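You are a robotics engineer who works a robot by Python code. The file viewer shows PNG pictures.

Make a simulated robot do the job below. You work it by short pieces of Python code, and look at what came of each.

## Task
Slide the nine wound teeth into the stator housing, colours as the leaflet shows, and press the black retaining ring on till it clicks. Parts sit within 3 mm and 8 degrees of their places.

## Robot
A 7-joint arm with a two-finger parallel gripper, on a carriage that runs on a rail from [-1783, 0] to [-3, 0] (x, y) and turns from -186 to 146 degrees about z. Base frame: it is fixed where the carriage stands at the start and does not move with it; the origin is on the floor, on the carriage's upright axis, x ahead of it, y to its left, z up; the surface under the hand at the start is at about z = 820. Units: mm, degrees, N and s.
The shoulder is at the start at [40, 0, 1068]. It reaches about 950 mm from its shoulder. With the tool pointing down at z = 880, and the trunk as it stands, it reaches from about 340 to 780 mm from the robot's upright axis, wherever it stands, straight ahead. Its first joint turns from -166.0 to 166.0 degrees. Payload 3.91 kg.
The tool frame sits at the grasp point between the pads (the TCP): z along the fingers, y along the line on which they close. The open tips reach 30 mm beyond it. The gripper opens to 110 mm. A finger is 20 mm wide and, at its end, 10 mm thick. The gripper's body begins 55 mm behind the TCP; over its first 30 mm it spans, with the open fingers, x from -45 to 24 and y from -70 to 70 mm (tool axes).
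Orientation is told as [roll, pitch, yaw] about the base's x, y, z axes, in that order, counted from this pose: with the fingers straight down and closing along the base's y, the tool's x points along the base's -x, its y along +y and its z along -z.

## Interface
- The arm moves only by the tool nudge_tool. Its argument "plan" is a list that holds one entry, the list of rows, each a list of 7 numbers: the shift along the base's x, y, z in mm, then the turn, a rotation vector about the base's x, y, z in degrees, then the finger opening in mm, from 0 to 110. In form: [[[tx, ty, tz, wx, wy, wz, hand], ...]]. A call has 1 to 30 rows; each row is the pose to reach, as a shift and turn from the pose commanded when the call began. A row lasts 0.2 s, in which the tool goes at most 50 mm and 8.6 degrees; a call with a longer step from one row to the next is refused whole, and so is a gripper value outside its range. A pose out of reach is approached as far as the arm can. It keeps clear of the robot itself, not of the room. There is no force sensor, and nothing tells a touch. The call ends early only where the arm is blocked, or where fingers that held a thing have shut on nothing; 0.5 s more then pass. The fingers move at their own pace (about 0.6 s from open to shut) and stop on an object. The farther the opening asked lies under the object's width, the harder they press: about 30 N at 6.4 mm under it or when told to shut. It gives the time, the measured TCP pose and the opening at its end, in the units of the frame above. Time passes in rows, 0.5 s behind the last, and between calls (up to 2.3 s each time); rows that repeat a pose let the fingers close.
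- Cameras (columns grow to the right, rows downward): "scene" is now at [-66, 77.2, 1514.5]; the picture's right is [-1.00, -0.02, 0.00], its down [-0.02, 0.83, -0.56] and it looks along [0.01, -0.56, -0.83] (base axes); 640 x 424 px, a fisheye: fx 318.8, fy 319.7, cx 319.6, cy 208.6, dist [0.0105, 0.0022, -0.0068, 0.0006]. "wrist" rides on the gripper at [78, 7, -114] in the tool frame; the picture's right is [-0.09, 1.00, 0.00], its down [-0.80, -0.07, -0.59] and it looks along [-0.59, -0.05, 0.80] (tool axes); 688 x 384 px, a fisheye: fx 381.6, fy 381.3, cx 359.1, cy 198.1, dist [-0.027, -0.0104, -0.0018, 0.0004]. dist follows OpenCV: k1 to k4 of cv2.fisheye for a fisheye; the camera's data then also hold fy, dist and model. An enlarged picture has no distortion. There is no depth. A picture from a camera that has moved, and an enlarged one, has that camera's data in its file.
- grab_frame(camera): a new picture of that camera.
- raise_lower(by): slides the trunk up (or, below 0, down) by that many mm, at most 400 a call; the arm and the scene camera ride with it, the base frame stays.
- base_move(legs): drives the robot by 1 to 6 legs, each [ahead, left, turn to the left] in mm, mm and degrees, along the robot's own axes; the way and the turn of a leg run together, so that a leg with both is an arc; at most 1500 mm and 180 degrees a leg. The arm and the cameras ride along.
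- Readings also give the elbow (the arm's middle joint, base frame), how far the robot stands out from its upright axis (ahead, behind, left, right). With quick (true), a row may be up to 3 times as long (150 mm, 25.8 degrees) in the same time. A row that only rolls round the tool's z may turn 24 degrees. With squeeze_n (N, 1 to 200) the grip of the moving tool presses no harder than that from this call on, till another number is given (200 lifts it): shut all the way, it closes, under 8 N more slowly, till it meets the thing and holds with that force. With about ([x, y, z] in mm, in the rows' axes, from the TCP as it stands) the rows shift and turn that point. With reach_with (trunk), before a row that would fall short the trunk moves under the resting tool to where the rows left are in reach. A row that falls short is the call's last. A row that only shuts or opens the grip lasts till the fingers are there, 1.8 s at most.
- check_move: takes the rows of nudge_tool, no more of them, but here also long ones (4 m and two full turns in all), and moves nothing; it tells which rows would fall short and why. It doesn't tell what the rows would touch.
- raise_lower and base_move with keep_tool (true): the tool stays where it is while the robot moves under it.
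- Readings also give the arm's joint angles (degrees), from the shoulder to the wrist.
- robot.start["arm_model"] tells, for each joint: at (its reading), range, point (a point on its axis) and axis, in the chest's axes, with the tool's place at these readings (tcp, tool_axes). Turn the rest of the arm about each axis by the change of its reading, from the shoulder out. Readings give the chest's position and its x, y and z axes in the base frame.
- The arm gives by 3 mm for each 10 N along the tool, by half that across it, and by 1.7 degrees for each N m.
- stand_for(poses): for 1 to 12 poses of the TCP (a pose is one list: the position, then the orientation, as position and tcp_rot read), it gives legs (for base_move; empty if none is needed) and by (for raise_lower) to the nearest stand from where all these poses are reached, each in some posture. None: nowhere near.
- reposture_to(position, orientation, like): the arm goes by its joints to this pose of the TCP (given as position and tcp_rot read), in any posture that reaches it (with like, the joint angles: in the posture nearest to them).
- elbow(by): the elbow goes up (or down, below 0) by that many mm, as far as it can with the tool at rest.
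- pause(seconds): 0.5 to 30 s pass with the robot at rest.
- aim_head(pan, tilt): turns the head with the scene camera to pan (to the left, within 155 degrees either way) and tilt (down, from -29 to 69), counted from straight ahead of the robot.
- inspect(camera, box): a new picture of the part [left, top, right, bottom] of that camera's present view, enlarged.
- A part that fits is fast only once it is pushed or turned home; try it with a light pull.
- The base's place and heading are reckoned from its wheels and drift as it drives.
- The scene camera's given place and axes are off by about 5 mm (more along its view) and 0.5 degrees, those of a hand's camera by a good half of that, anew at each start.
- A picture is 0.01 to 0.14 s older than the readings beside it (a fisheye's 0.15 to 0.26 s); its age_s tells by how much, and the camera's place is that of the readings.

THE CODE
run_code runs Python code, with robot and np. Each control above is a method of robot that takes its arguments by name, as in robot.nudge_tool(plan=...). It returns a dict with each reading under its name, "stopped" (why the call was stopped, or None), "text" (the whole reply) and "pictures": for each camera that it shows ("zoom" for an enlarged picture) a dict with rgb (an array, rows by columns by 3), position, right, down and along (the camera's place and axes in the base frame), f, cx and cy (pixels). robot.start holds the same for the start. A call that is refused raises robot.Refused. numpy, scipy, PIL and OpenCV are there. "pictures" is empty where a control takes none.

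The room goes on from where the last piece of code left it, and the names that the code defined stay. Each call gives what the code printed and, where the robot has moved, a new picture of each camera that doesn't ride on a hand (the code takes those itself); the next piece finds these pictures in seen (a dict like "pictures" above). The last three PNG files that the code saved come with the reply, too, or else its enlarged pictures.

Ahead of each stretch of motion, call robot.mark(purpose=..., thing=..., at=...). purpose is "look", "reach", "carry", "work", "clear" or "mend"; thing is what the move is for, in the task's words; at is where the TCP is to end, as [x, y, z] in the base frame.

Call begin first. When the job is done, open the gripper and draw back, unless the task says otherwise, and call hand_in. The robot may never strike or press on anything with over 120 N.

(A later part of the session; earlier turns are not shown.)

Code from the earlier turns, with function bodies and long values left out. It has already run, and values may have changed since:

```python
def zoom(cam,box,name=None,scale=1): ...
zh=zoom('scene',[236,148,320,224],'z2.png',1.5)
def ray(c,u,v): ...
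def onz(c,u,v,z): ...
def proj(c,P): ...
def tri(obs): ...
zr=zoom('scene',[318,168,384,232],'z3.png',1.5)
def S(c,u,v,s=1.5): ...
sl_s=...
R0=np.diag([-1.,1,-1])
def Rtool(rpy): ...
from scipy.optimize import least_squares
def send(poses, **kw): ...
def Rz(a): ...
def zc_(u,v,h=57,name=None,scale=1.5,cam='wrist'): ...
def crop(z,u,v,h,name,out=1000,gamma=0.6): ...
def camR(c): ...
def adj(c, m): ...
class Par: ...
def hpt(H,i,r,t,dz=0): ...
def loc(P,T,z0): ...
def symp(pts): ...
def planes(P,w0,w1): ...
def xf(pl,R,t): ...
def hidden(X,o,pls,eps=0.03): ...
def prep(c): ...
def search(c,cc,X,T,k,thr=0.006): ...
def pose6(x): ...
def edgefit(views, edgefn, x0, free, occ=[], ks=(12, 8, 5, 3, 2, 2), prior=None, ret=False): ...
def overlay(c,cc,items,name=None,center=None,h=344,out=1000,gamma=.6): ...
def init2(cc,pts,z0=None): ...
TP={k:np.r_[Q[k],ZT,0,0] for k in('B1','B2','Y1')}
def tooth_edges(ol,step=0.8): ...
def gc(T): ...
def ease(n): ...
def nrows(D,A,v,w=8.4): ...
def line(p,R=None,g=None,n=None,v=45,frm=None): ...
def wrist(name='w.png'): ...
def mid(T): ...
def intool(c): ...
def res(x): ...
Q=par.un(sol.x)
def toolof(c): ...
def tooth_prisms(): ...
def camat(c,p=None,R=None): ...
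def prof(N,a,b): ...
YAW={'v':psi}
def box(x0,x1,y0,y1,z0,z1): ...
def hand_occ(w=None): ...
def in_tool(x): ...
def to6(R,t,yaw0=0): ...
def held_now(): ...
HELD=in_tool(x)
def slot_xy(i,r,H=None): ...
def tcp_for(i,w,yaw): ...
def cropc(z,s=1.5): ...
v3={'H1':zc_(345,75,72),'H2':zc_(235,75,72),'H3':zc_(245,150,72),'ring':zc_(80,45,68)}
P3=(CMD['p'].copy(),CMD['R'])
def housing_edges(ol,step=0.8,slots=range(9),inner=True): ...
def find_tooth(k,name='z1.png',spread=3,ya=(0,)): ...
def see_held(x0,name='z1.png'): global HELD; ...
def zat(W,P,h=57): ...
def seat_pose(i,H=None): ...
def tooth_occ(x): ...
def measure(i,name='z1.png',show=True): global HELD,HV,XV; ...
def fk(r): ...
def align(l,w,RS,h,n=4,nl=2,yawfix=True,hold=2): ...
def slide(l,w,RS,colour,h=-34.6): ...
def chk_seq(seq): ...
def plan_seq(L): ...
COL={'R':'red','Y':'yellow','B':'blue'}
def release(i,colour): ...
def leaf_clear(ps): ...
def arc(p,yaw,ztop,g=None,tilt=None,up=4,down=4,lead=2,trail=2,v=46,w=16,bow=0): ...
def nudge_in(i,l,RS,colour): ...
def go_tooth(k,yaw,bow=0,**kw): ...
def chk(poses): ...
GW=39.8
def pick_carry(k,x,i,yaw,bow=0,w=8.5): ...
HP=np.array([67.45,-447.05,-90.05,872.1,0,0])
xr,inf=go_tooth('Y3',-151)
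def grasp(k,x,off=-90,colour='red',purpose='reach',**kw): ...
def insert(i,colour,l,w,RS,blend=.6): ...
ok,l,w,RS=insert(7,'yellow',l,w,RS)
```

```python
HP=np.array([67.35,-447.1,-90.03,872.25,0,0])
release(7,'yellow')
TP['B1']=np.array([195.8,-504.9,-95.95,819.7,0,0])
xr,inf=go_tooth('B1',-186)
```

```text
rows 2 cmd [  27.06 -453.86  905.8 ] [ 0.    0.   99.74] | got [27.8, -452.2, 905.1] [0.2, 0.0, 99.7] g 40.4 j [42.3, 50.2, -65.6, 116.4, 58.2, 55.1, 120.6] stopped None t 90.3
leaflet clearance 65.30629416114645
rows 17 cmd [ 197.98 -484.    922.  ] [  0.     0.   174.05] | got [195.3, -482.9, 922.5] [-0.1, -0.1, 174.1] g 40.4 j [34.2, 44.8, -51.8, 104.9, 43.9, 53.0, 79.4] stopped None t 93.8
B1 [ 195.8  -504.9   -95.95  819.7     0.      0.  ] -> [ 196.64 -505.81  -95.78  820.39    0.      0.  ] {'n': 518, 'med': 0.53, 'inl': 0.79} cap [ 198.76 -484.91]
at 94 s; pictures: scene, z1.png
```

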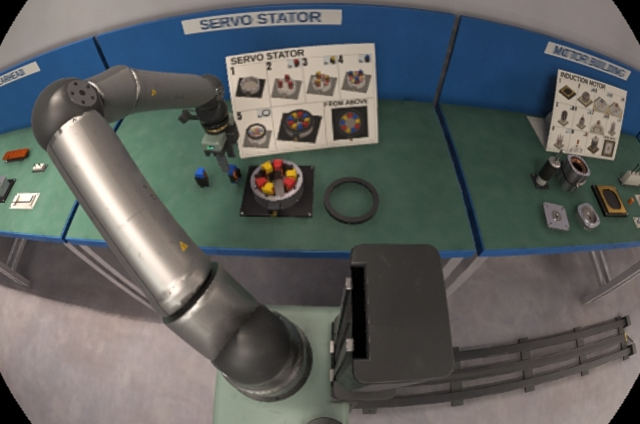

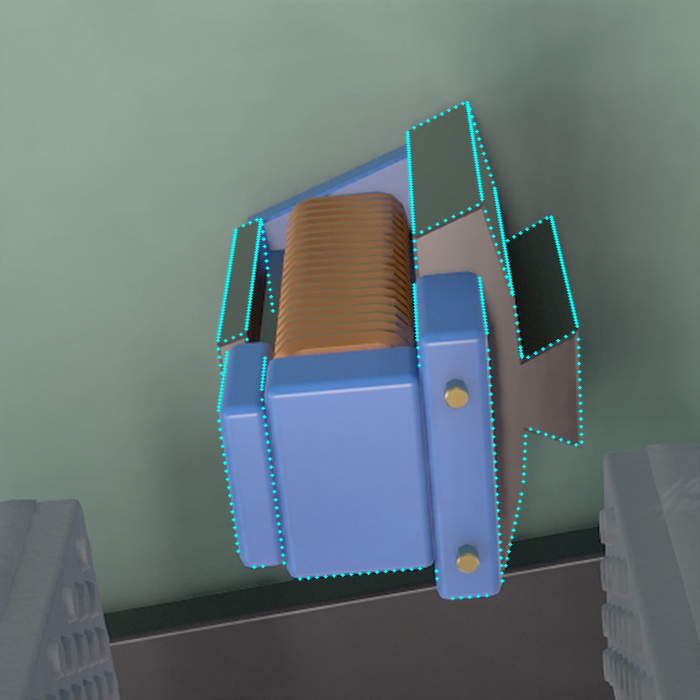

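```python
def grasp(k,x,off=-90,colour='red',purpose='reach',**kw):
    yaw=x[2]+off;yaw+=360*np.round((YAW['v']-yaw)/360);ex=(Rz(yaw).as_matrix()@R0)[:,0]
    tg=np.r_[(gc(x)+gc(TP[k]))/2,x[3]+GW+30]+.3*ex
    robot.mark(purpose=purpose,thing=colour+' wound tooth',at=list(map(float,tg)))
    ps=line(tg,Rz(yaw),n=3);ps+=[ps[-1]]*2
    send(ps);YAW['v']=yaw
    xh,inf=see_held(x,None);c=HELD[0]@[-30,0,46]+HELD[1];print('cap in tool before closing',c)
    if abs(c[0])>.9 and inf['inl']>.65:
        tg=tg+ex*c[0]*.6;return send([(tg,Rz(yaw),34),(tg,Rz(yaw),30),(tg,Rz(yaw),0)])
    return send([(tg,Rz(yaw),0)])
def pick_carry(k,x,i,yaw,bow=0,w=8.5):
    x=x.copy();x[3]=(x[3]+819.9)/2
    r=grasp(k,x,colour=COL[k[0]])
    xh,inf=see_held(x,'z2.png')
    assert 22.5<r['grip_width']<24.8 and inf['inl']>.65
    y=YAW['v']+(HP[2]+40*i-xh[2]);y+=360*np.round((yaw-y)/360)
    ps=arc(tcp_for(i,2.5,y),y,974,bow=bow,w=w,down=5,trail=4);ps+=[ps[-1]]*min(2,30-len(ps));c=leaf_clear(ps);print('leaflet clearance',c);assert c>25
    assert chk(ps)
    robot.mark(purpose='carry',thing=COL[k[0]]+' wound tooth',at=list(map(float,tcp_for(i,-37.6,y))))
    r=send(ps);YAW['v']=y
    if r['grip_width']>20 and not r['stopped']: return measure(i)
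    wrist();raise RuntimeError('lost')
l,w,RS=pick_carry('B1',xr,8,-220)
```

```text
rows 5 cmd [ 198.67 -484.49  889.94] [  0.     0.   174.22] | got [197.0, -483.9, 890.0] [-0.1, -0.1, 174.1] g 40.4 j [36.0, 47.5, -49.0, 105.3, 46.7, 49.9, 77.6] stopped None t 94.9
held [ 197.04 -506.33  -95.58  820.68    0.06   -0.14] {'n': 488, 'med': 0.54, 'inl': 0.78} in tool [ 0.58 21.9  69.27]
cap in tool before closing [ 0.42 -8.21 23.34]
rows 1 cmd [ 198.67 -484.49  889.94] [  0.     0.   174.22] | got [197.0, -484.0, 890.0] [-0.1, -0.1, 174.1] g 23.3 j [36.0, 47.5, -49.0, 105.3, 46.7, 49.9, 77.6] stopped None t 95.5
held [ 196.81 -505.37  -95.73  820.32    0.04    0.24] {'n': 366, 'med': 0.48, 'inl': 0.78} in tool [ 0.26 20.96 69.62]
leaflet clearance 55.86036274641289
every row is in reach
rows 15 cmd [  41.41 -477.6   944.37] [  0.     0.   139.92] | got [42.4, -476.5, 944.4] [0.0, 0.0, 140.0] g 23.3 j [44.2, 43.7, -61.4, 110.6, 47.3, 55.6, 91.2] stopped None t 98.6
tooth {'n': 383, 'med': 0.38, 'inl': 0.78} in tool [ 0.25 21.02 69.56] | housing [  67.13 -446.52  -90.29  872.06    0.25    0.24] {'n': 529, 'med': 0.21, 'inl': 0.91}
dovetail foot vs slot (radial, tangential, height) [0.31 0.81 7.42] turn (u,v,z) [-0.07 -0.47  0.26]
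at 99 s; pictures: scene, z2.png, z1.png
```

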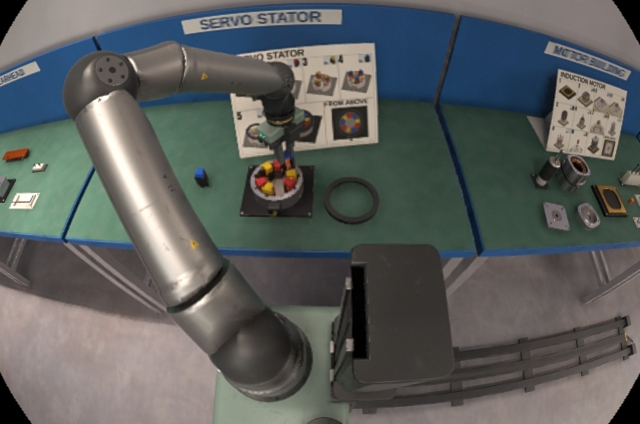

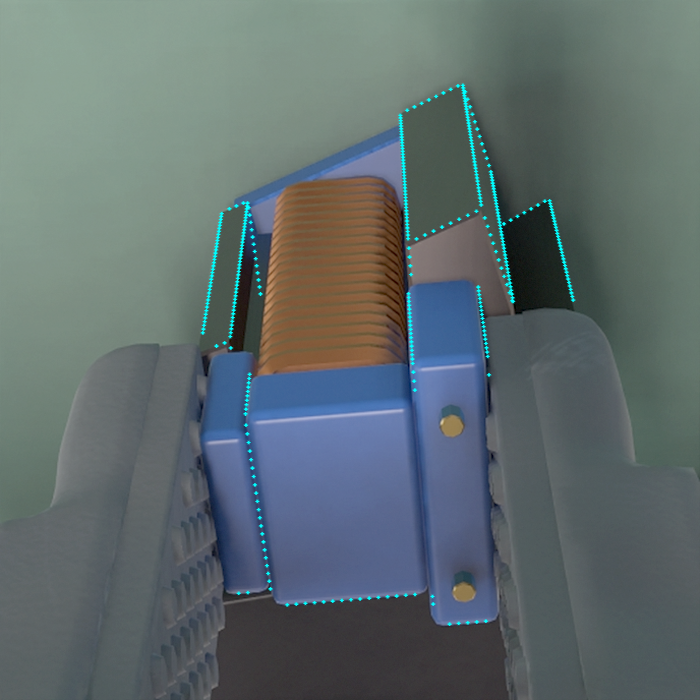

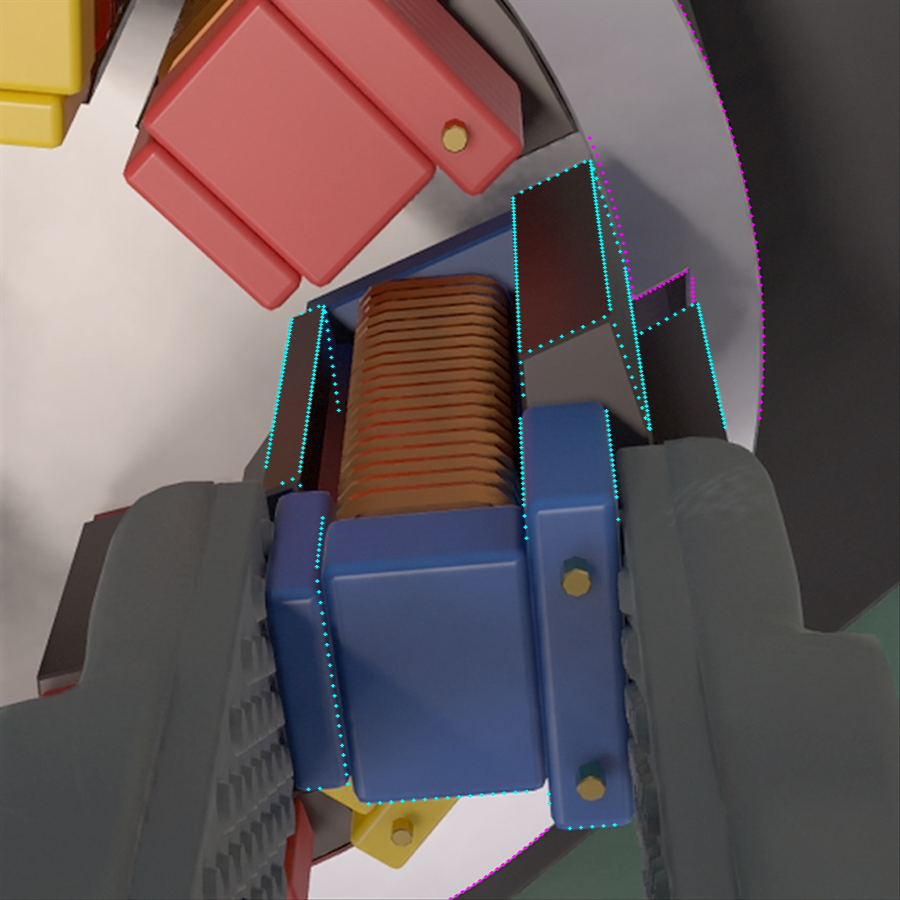

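```python
ok,l,w,RS=insert(8,'blue',l,w,RS);print(ok)
```

```text
using [-0.08  0.48  7.31]
rows 7 cmd [  40.99 -477.35  933.87] [  0.     0.   139.92] | got [41.5, -477.1, 933.4] [0.0, 0.1, 140.0] g 23.3 j [45.0, 44.4, -60.3, 111.1, 48.4, 54.5, 90.4] stopped None t 100.1
tooth {'n': 315, 'med': 0.5, 'inl': 0.73} in tool [ 0.67 21.16 69.39] | housing [  67.36 -447.09  -90.01  872.62   -0.12    0.02] {'n': 505, 'med': 0.18, 'inl': 0.98}
dovetail foot vs slot (radial, tangential, height) [ 0.28 -0.11 -3.91] turn (u,v,z) [ 0.42 -0.2   0.22]
rows 7 cmd [  41.12 -477.28  903.17] [  0.     0.   139.92] | got [39.7, -477.0, 903.4] [0.1, 0.1, 140.2] g 23.3 j [47.0, 46.7, -57.1, 111.9, 51.6, 51.4, 88.1] stopped None t 101.6
tooth {'n': 90, 'med': 0.2, 'inl': 0.96} in tool [-0.34 21.02 69.3 ] | housing [  67.44 -447.2   -90.22  871.75   -0.12   -0.03] {'n': 366, 'med': 0.29, 'inl': 0.9}
dovetail foot vs slot (radial, tangential, height) [ -0.08  -0.86 -33.67] turn (u,v,z) [-0.8  -0.01  0.18]
True
at 102 s; pictures: scene, z2.png, z1.png
```

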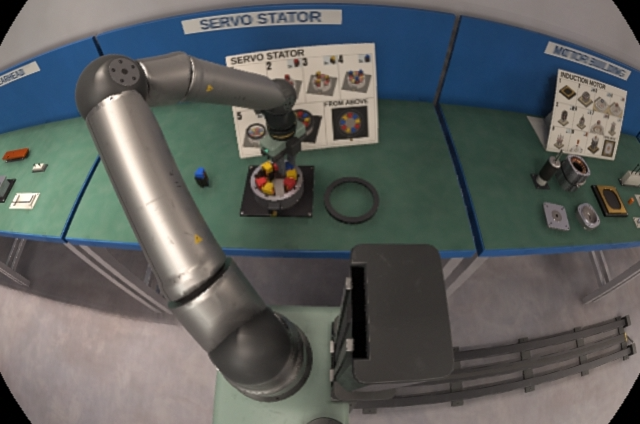

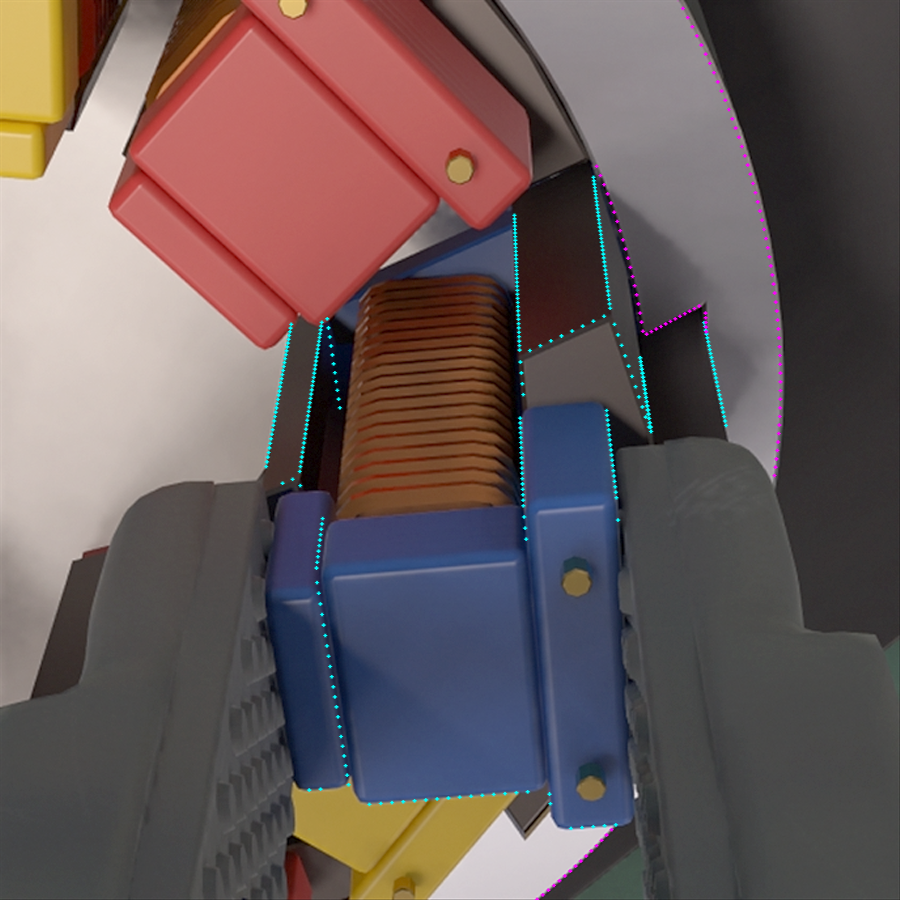

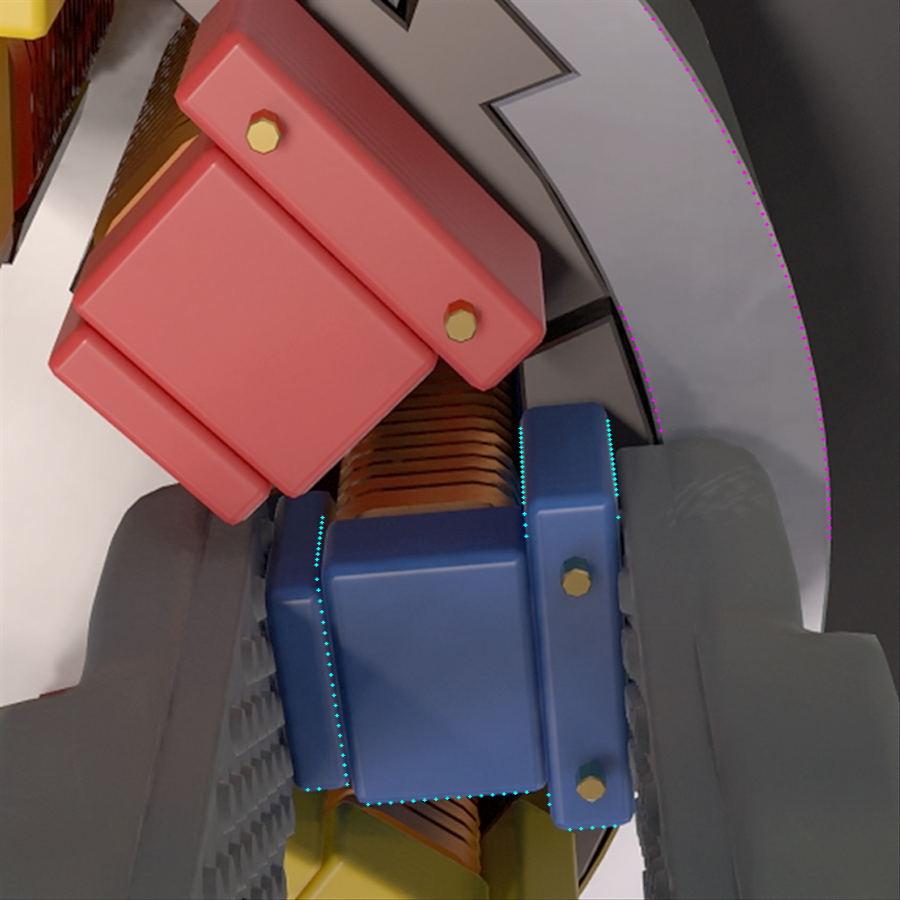

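```python
release(8,'blue')
TP['B3']=np.array([437.2,-413.5,-95.7,819.7,0,0])
xr,inf=go_tooth('B3',-186)
```

```text
rows 2 cmd [  41.12 -477.28  904.67] [  0.     0.   139.92] | got [40.6, -475.6, 902.9] [0.1, 0.1, 140.1] g 40.5 j [47.0, 46.6, -57.1, 112.1, 51.6, 51.3, 88.0] stopped None t 102.1
leaflet clearance 80.64757313312398
rows 17 cmd [ 439.29 -392.59  922.  ] [  0.    0.  174.3] | got [439.7, -390.0, 921.5] [0.0, -0.1, 174.4] g 40.5 j [9.9, 51.0, -52.2, 93.5, 45.5, 59.1, 109.0] stopped None t 105.6
B3 [ 437.2 -413.5  -95.7  819.7    0.     0. ] -> [ 436.67 -414.49  -95.16  820.66    0.      0.  ] {'n': 519, 'med': 0.48, 'inl': 0.83} cap [ 438.56 -393.57]
at 106 s; pictures: scene, z1.png
```

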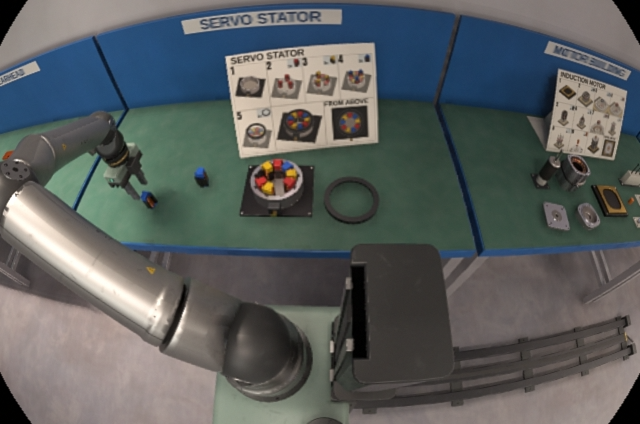

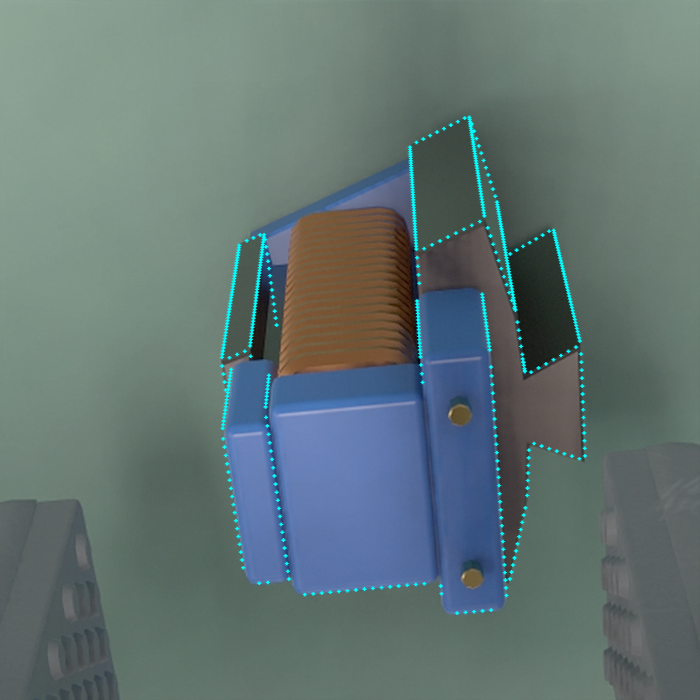

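```python
l,w,RS=pick_carry('B3',xr,2,-100)
```

```text
rows 5 cmd [ 439.22 -393.11  890.08] [  0.     0.   174.84] | got [438.6, -390.7, 890.8] [0.1, -0.1, 174.8] g 40.5 j [11.3, 53.3, -49.9, 94.2, 47.5, 56.0, 107.1] stopped None t 106.7
held [ 438.22 -413.95  -95.1   820.2     0.11    0.06] {'n': 497, 'med': 0.51, 'inl': 0.81} in tool [ 0.88 20.85 69.88]
cap in tool before closing [ 0.76 -9.1  23.85]
rows 1 cmd [ 439.22 -393.11  890.08] [  0.     0.   174.84] | got [438.6, -390.7, 890.9] [0.1, -0.1, 174.8] g 23.5 j [11.3, 53.3, -49.9, 94.2, 47.5, 56.0, 107.1] stopped None t 107.3
held [ 438.35 -414.02  -95.16  820.04    0.47    0.08] {'n': 364, 'med': 0.55, 'inl': 0.79} in tool [ 1.01 20.9  70.04]
leaflet clearance 109.81196550562136
every row is in reach
rows 21 cmd [ 106.66 -455.08  944.79] [   0.      0.   -100.03] | got [105.6, -453.6, 945.6] [-0.1, 0.1, -100.1] g 23.5 j [50.3, 30.3, -38.9, 114.0, 26.6, 44.9, -4.7] stopped None t 111.6
tooth {'n': 388, 'med': 0.45, 'inl': 0.84} in tool [ 0.73 20.9  70.63] | housing [  68.13 -447.04  -89.78  872.28    0.08   -0.09] {'n': 481, 'med': 0.23, 'inl': 0.94}
dovetail foot vs slot (radial, tangential, height) [-0.75 -0.76  6.08] turn (u,v,z) [ 0.15  0.11 -0.28]
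at 112 s; pictures: scene, z2.png, z1.png
```

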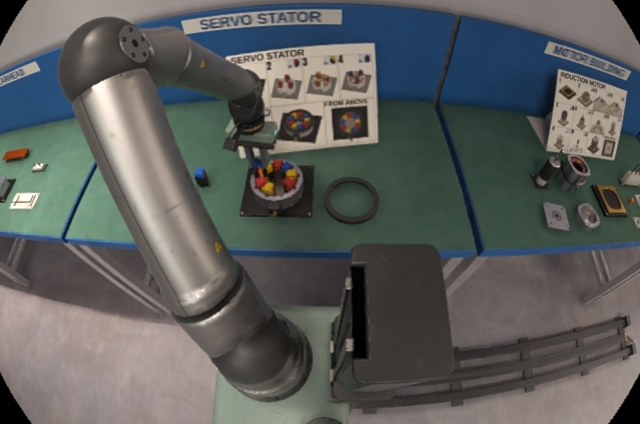

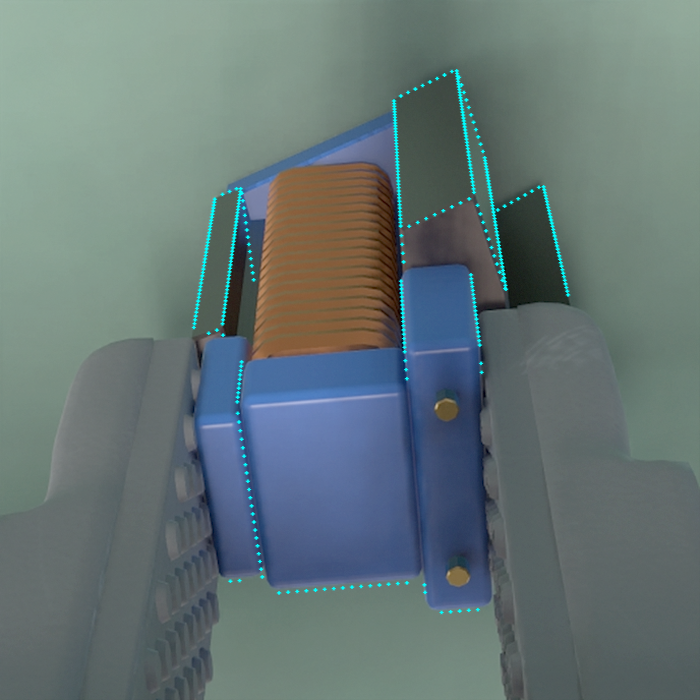

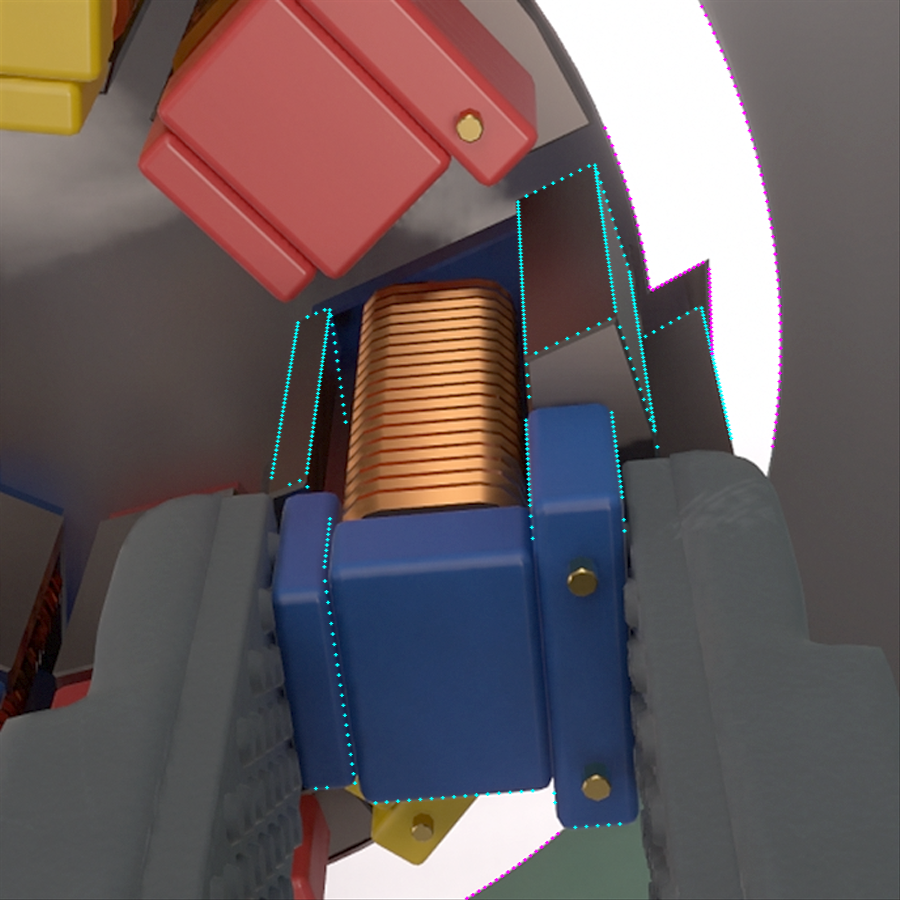

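```python
ok,l,w,RS=insert(2,'blue',l,w,RS);print(ok)
```

```text
using [-0.5  -0.64  6.1 ]
rows 7 cmd [ 107.26 -454.54  935.49] [   0.      0.   -100.03] | got [105.1, -454.5, 936.1] [-0.1, 0.1, -100.1] g 23.5 j [50.9, 31.2, -38.1, 114.3, 27.5, 43.8, -5.4] stopped None t 113.1
tooth {'n': 321, 'med': 0.45, 'inl': 0.81} in tool [ 0.68 20.89 70.47] | housing [  68.41 -446.85  -89.84  871.9    -0.04   -0.2 ] {'n': 445, 'med': 0.24, 'inl': 0.93}
dovetail foot vs slot (radial, tangential, height) [-0.51 -0.32 -2.58] turn (u,v,z) [ 0.15  0.02 -0.28]
rows 7 cmd [ 107.54 -454.42  903.46] [   0.      0.   -100.03] | got [107.2, -453.2, 903.8] [0.0, 0.0, -100.1] g 23.5 j [53.2, 34.3, -35.3, 115.1, 30.6, 40.0, -7.9] stopped None t 114.6
tooth {'n': 89, 'med': 0.17, 'inl': 0.98} in tool [-0.02 20.89 70.25] | housing [  68.07 -446.63  -90.    870.68    0.05   -0.04] {'n': 341, 'med': 0.23, 'inl': 0.91}
dovetail foot vs slot (radial, tangential, height) [  0.08  -0.75 -33.22] turn (u,v,z) [-0.95  0.09 -0.1 ]
True
at 115 s; pictures: scene, z2.png, z1.png
```

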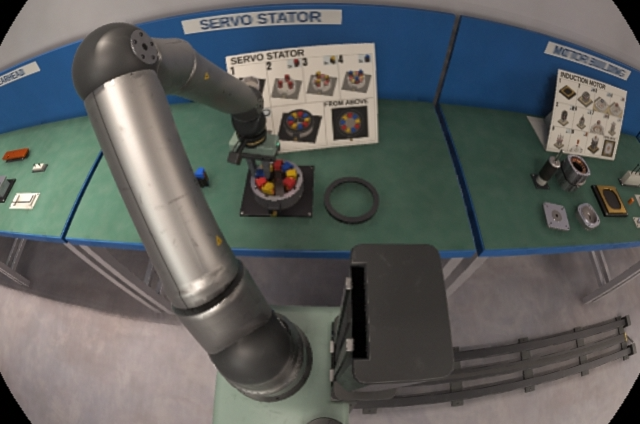

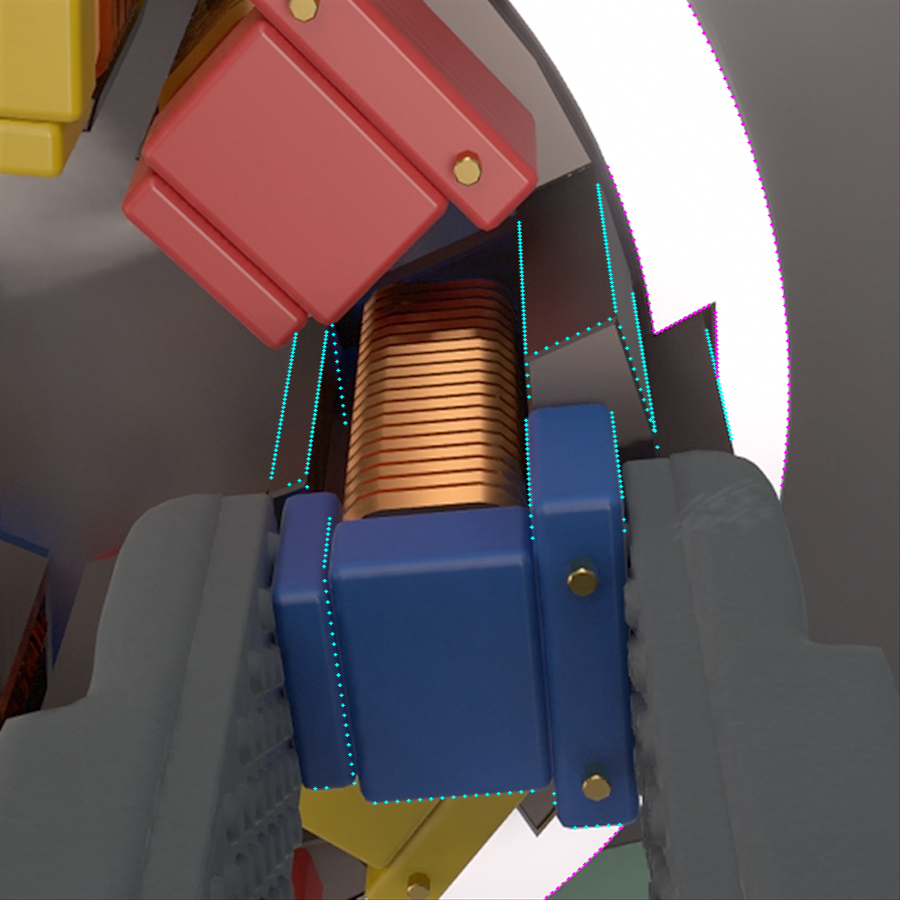

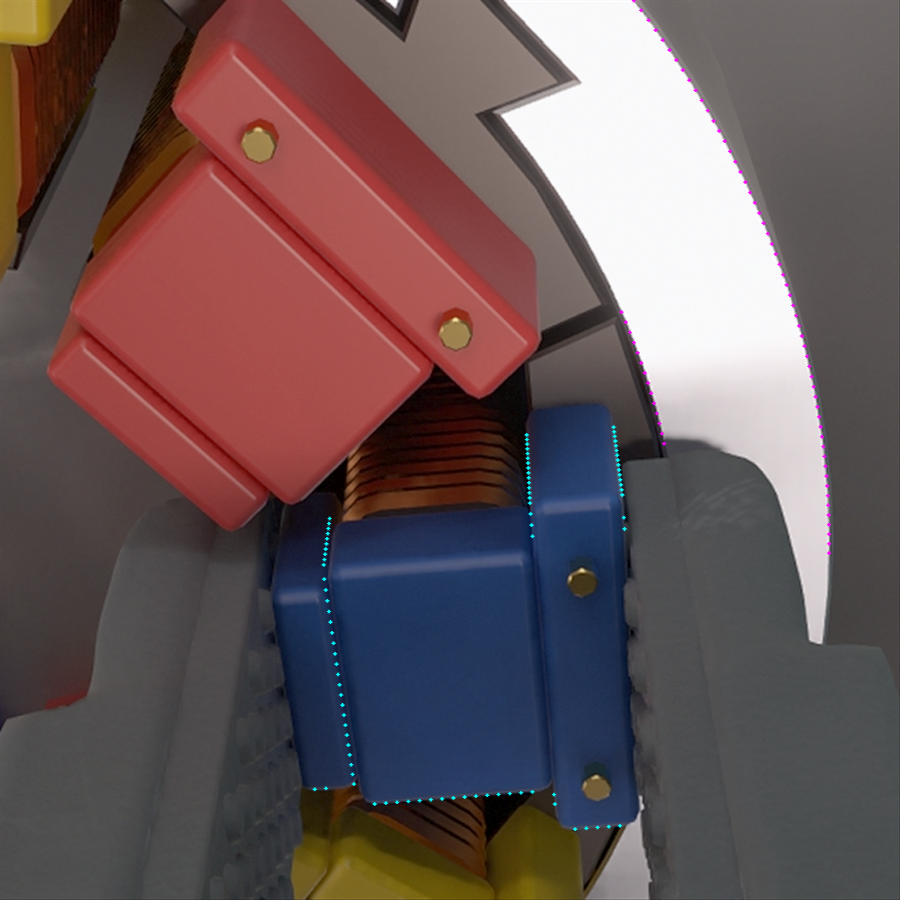

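```python
HP=np.array([67.45,-447.05,-90.03,872.25,0,0])
release(2,'blue')
TP['B2']=np.array([290.7,-453.2,82.3,819.7,0,0])
xr,inf=go_tooth('B2',-8)
```

```text
rows 2 cmd [ 107.54 -454.42  904.96] [   0.      0.   -100.03] | got [107.2, -453.1, 903.7] [0.0, 0.0, -100.1] g 40.3 j [53.2, 34.3, -35.3, 115.2, 30.6, 40.0, -7.9] stopped None t 115.1
leaflet clearance 87.64708634968208
rows 19 cmd [ 287.88 -474.02  922.  ] [ 0.   0.  -7.7] | got [286.8, -473.1, 921.3] [-0.2, 0.1, -7.5] g 40.3 j [52.6, 36.3, -13.2, 99.5, 10.9, 45.2, -63.4] stopped None t 119.0
B2 [ 290.7 -453.2   82.3  819.7    0.     0. ] -> [ 290.1  -453.61   82.28  820.83    0.      0.  ] {'n': 529, 'med': 0.61, 'inl': 0.74} cap [ 287.28 -474.42]
at 119 s; pictures: scene, z1.png
```

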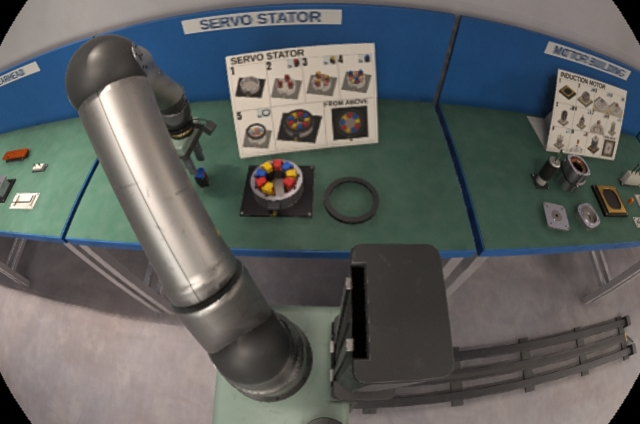

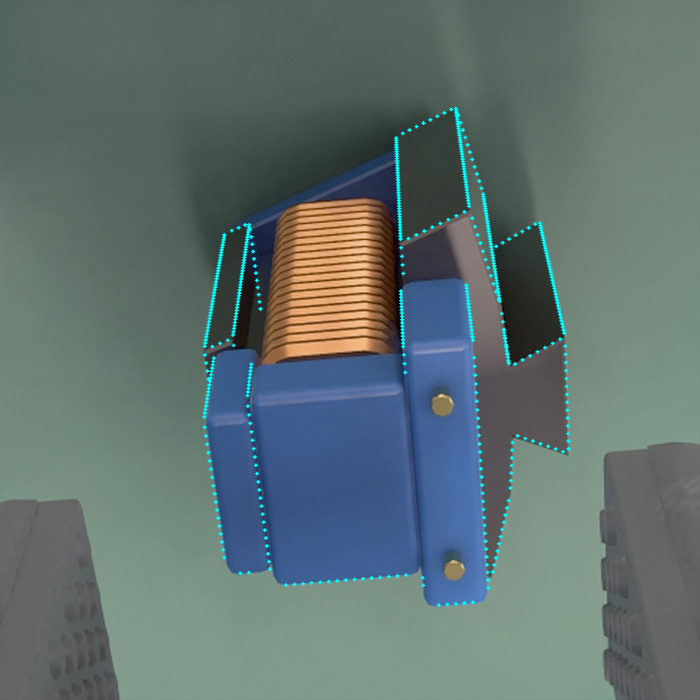

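```python
l,w,RS=pick_carry('B2',xr,5,20)
```

```text
rows 5 cmd [ 287.29 -474.18  890.16] [ 0.    0.   -7.72] | got [285.4, -474.3, 888.3] [-0.2, 0.1, -7.6] g 40.3 j [53.4, 39.7, -12.3, 99.8, 11.7, 41.6, -64.2] stopped None t 120.1
held [ 287.35 -453.19   82.11  826.61   -0.28   -0.03] {'n': 182, 'med': 0.25, 'inl': 0.82} in tool [ 2.75 20.81 63.55]
cap in tool before closing [ 3.07 -9.21 17.57]
rows 3 cmd [ 285.46 -473.94  890.16] [ 0.    0.   -7.72] | got [283.8, -473.6, 888.2] [-0.3, 0.0, -7.6] g 23.3 j [53.6, 39.4, -12.3, 100.3, 11.8, 41.3, -64.3] stopped None t 121.0
held [ 289.29 -453.02   82.52  821.64    0.04   -0.37] {'n': 371, 'med': 0.49, 'inl': 0.76} in tool [-0.98 21.24 68.53]
leaflet clearance 92.85907838154114
every row is in reach
rows 16 cmd [  52.86 -410.05  943.28] [ 0.    0.   19.73] | got [52.4, -409.4, 943.5] [0.0, -0.1, 19.9] g 23.3 j [76.3, 20.2, -13.7, 123.5, 7.9, 37.1, -115.4] stopped None t 124.3
tooth {'n': 370, 'med': 0.4, 'inl': 0.77} in tool [-0.89 21.31 68.2 ] | housing [  67.05 -446.52  -89.85  873.32   -0.47   -0.05] {'n': 385, 'med': 0.23, 'inl': 0.95}
dovetail foot vs slot (radial, tangential, height) [-0.58 -0.24  5.94] turn (u,v,z) [-0.45 -0.29 -0.12]
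at 124 s; pictures: scene, z2.png, z1.png
```

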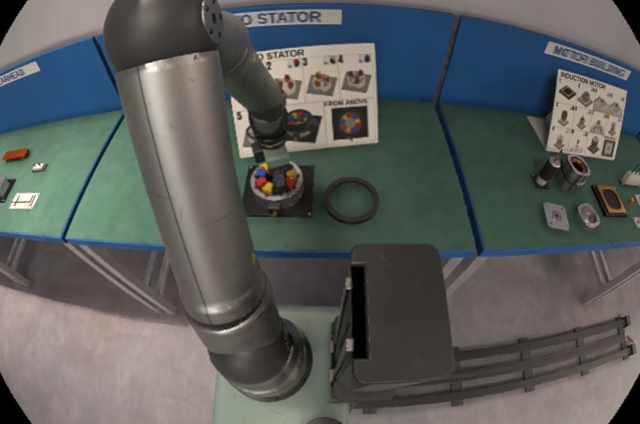

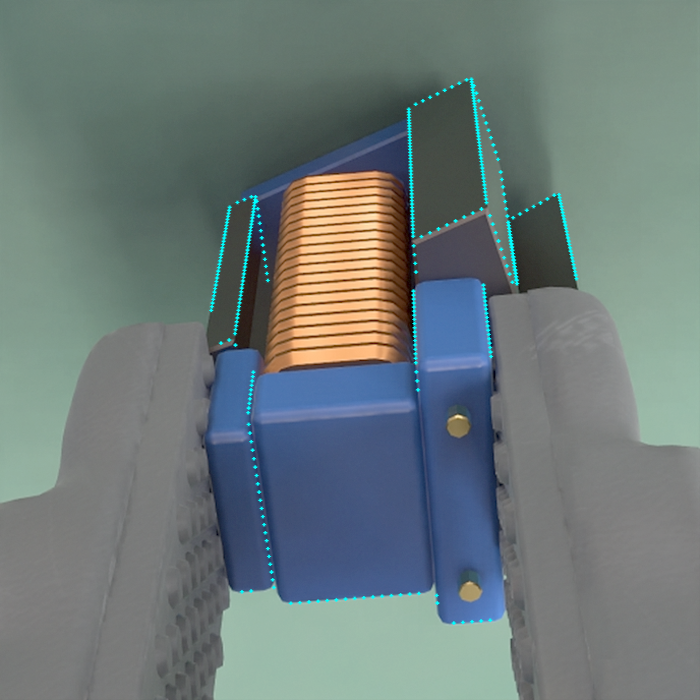

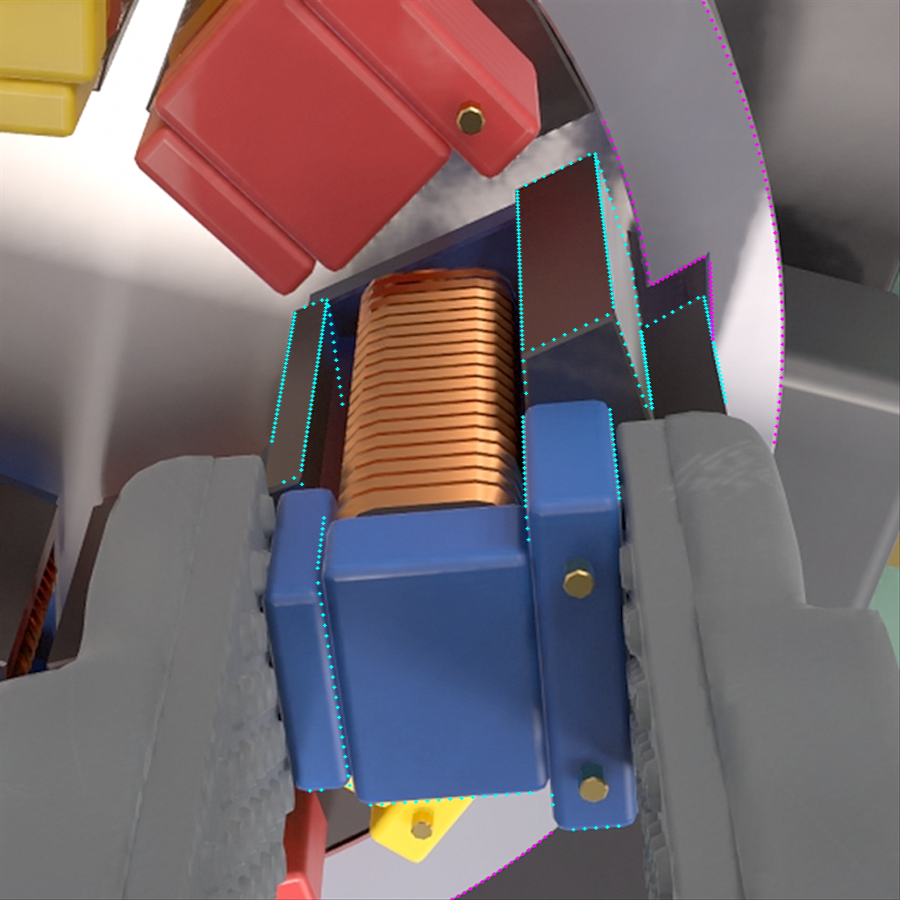

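```python
ok,l,w,RS=insert(5,'blue',l,w,RS);print(ok)
```

```text
using [-0.41 -0.13  6.59]
rows 7 cmd [  52.6  -409.7   933.49] [ 0.    0.   19.73] | got [51.3, -410.0, 933.2] [0.0, -0.1, 19.9] g 23.3 j [76.7, 21.3, -13.4, 123.9, 8.4, 35.7, -115.9] stopped None t 125.8
tooth {'n': 290, 'med': 0.44, 'inl': 0.79} in tool [-0.73 21.3  68.45] | housing [  67.14 -446.62  -89.93  873.05   -0.05   -0.07] {'n': 352, 'med': 0.09, 'inl': 0.94}
dovetail foot vs slot (radial, tangential, height) [-0.07  0.11 -3.66] turn (u,v,z) [ 0.25 -0.46 -0.11]
rows 7 cmd [  52.64 -409.65  902.55] [ 0.    0.   19.73] | got [52.4, -409.1, 903.2] [0.0, -0.1, 19.9] g 23.3 j [77.9, 25.1, -12.1, 124.7, 10.1, 31.1, -117.4] stopped None t 127.3
Traceback (most recent call last):
  File "code53", line 8, in insert
    r=slide(l2,w,RS,colour);l,w,RS=measure(i)
                                   ~~~~~~~^^^
  File "code26", line 22, in measure
    H,hi=edgefit(vw,he,HP,[0,1,2,3],occ,ks=(20,12,8,5))
         ~~~~~~~^^^^^^^^^^^^^^^^^^^^^^^^^^^^^^^^^^^^^^^
  File "code12", line 88, in edgefit
    s=least_squares(f,x[free],loss='cauchy',f_scale=max(.6,k/4));x[free]=s.x
  File "code12", line 87, in f
    return np.concatenate(o)
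           ~~~~~~~~~~~~~~^^^
ValueError: need at least one array to concatenate
at 127 s; pictures: scene, z2.png
```

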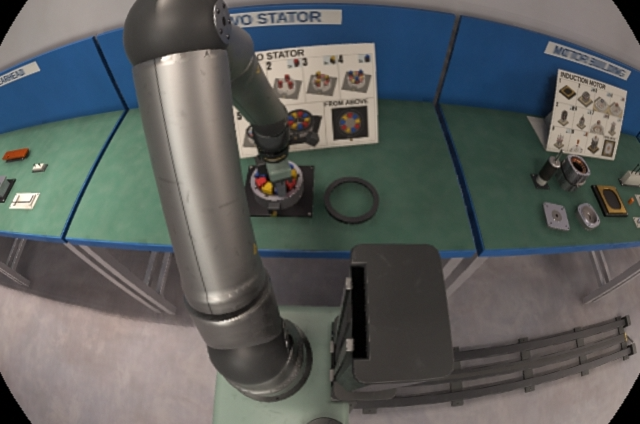

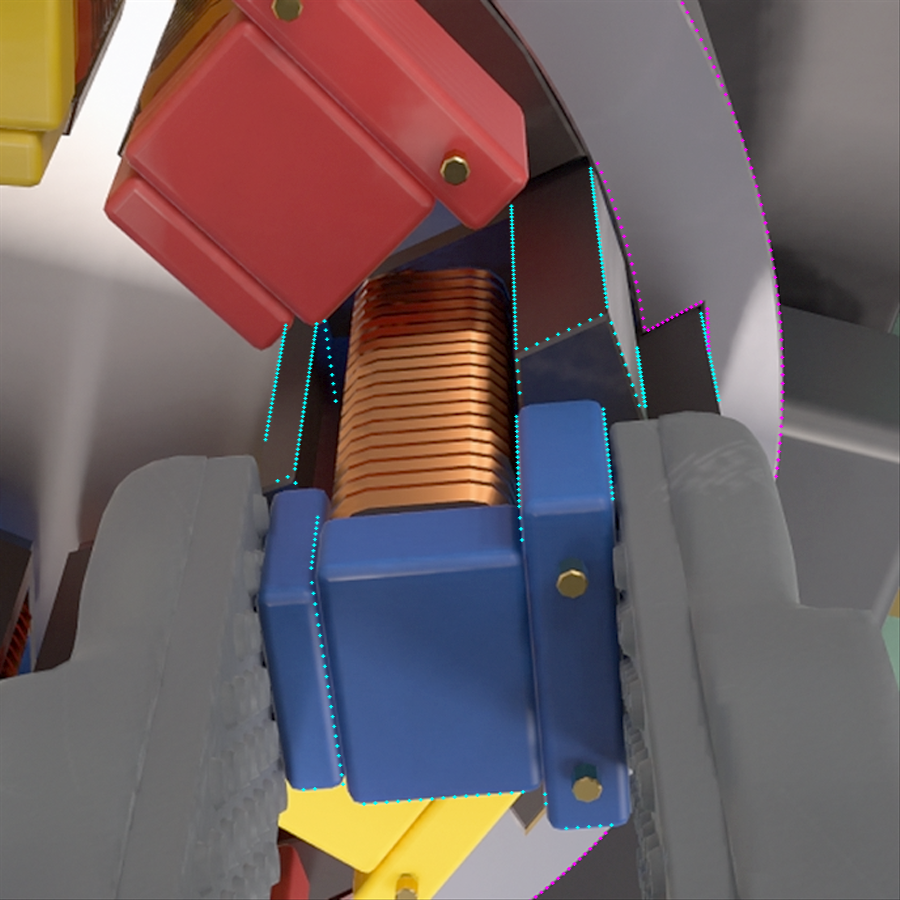

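```python
W=wrist(None);z=zat(W,mid(seat_pose(5)),80);crop(z,344,344,344,'z1.png',out=900,gamma=.7)
RM=dict(ro=72.,ri=58.,h=12.)
def ring_edges(ol,step=1.0):
    X=[];T=[];G=[]
    for a in np.arange(0,2*np.pi,step/70):
        c,s=np.cos(a),np.sin(a)
        for k in('ro','ri'): X.append([RM[k]*c,RM[k]*s,0]);T.append([-s,c,0]);G.append(k)
    return np.array(X),np.array(T),np.array(G)
# scene camera refit on the housing's slot corners
s=least_squares(lambda m:np.r_[np.concatenate([(proj(adj(zh,m),hpt([67.4,-447.05,872.25,-90.03],i,61.5,6.8*(2*j-1)))[0]-S(zh,*sl_s[i][j])[1:])/.7 for i in range(9) for j in range(2)]),(m-Q['s'])/[3,3,5,.3,.3,.3]],Q['s']);SC=s.x;print(SC)
cs=cropc(adj(zr,SC));cw=cropc(camat(v3['ring'],*P3))
pts={'ro':[(cs,[(172,460),(470,220),(801,480),(500,731),(262,648),(700,296),(250,302),(720,657)]),(cw,[(902,390),(690,629),(500,577),(250,418),(0,147),(850,140)])],
     'ri':[(cs,[(233,460),(470,264),(738,480),(495,675),(320,315),(660,328)]),(cw,[(819,360),(650,554),(300,388),(5,0),(760,125)])],
     'rb':[(cs,[(505,762),(300,712),(700,706)]),(cw,[(943,375),(900,165)])]}
def circ_res(c,uv,C,r,z):
    P=onz(c,*uv,z);return np.hypot(*(P[:2]-C))-r
def f(q): return [circ_res(c,uv,q[:2],q[3+j],q[2]) for j,k in enumerate(('ro','ri')) for c,L in pts[k] for uv in L]+[circ_res(c,uv,q[:2],q[5],819.8) for c,L in pts['rb'] for uv in L]
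s=least_squares(f,[-130,-415,832,72,58,72]);print(s.x,s.fun);RG=s.x
for nm,c,uv,r_ in(('groove',cs,(505,748),RG[3]),('groove',cw,(927,380),RG[3]),('inner bottom',cs,(470,285),RG[4]),('inner bottom',cw,(380,418),RG[4])):
    print(nm,least_squares(lambda z:circ_res(c,uv,RG[:2],r_,z[0]),[826]).x)
crop(zr,335,470,90,'z2.png',gamma=.45);crop(v3['ring'],560,280,130,'z3.png',gamma=.45);
```

```text
[-3.92 -1.82  8.57  0.06 -0.48  0.21]
[-129.45 -414.49  834.41   72.43   58.28   72.23] [ 0.28  0.64 -0.04 -0.23  0.53  0.52 -0.32 -0.09  0.18  0.09 -1.5  -0.59  0.38  0.15  0.3   1.13 -0.35 -0.66 -0.66  0.56  0.13  0.03 -0.44 -0.13
  0.1  -0.83  0.7   1.01 -0.25 -0.63]
groove [827.56]
groove [826.07]
inner bottom [827.74]
inner bottom [826.04]
at 127 s; pictures: z1.png, z2.png, z3.png
```

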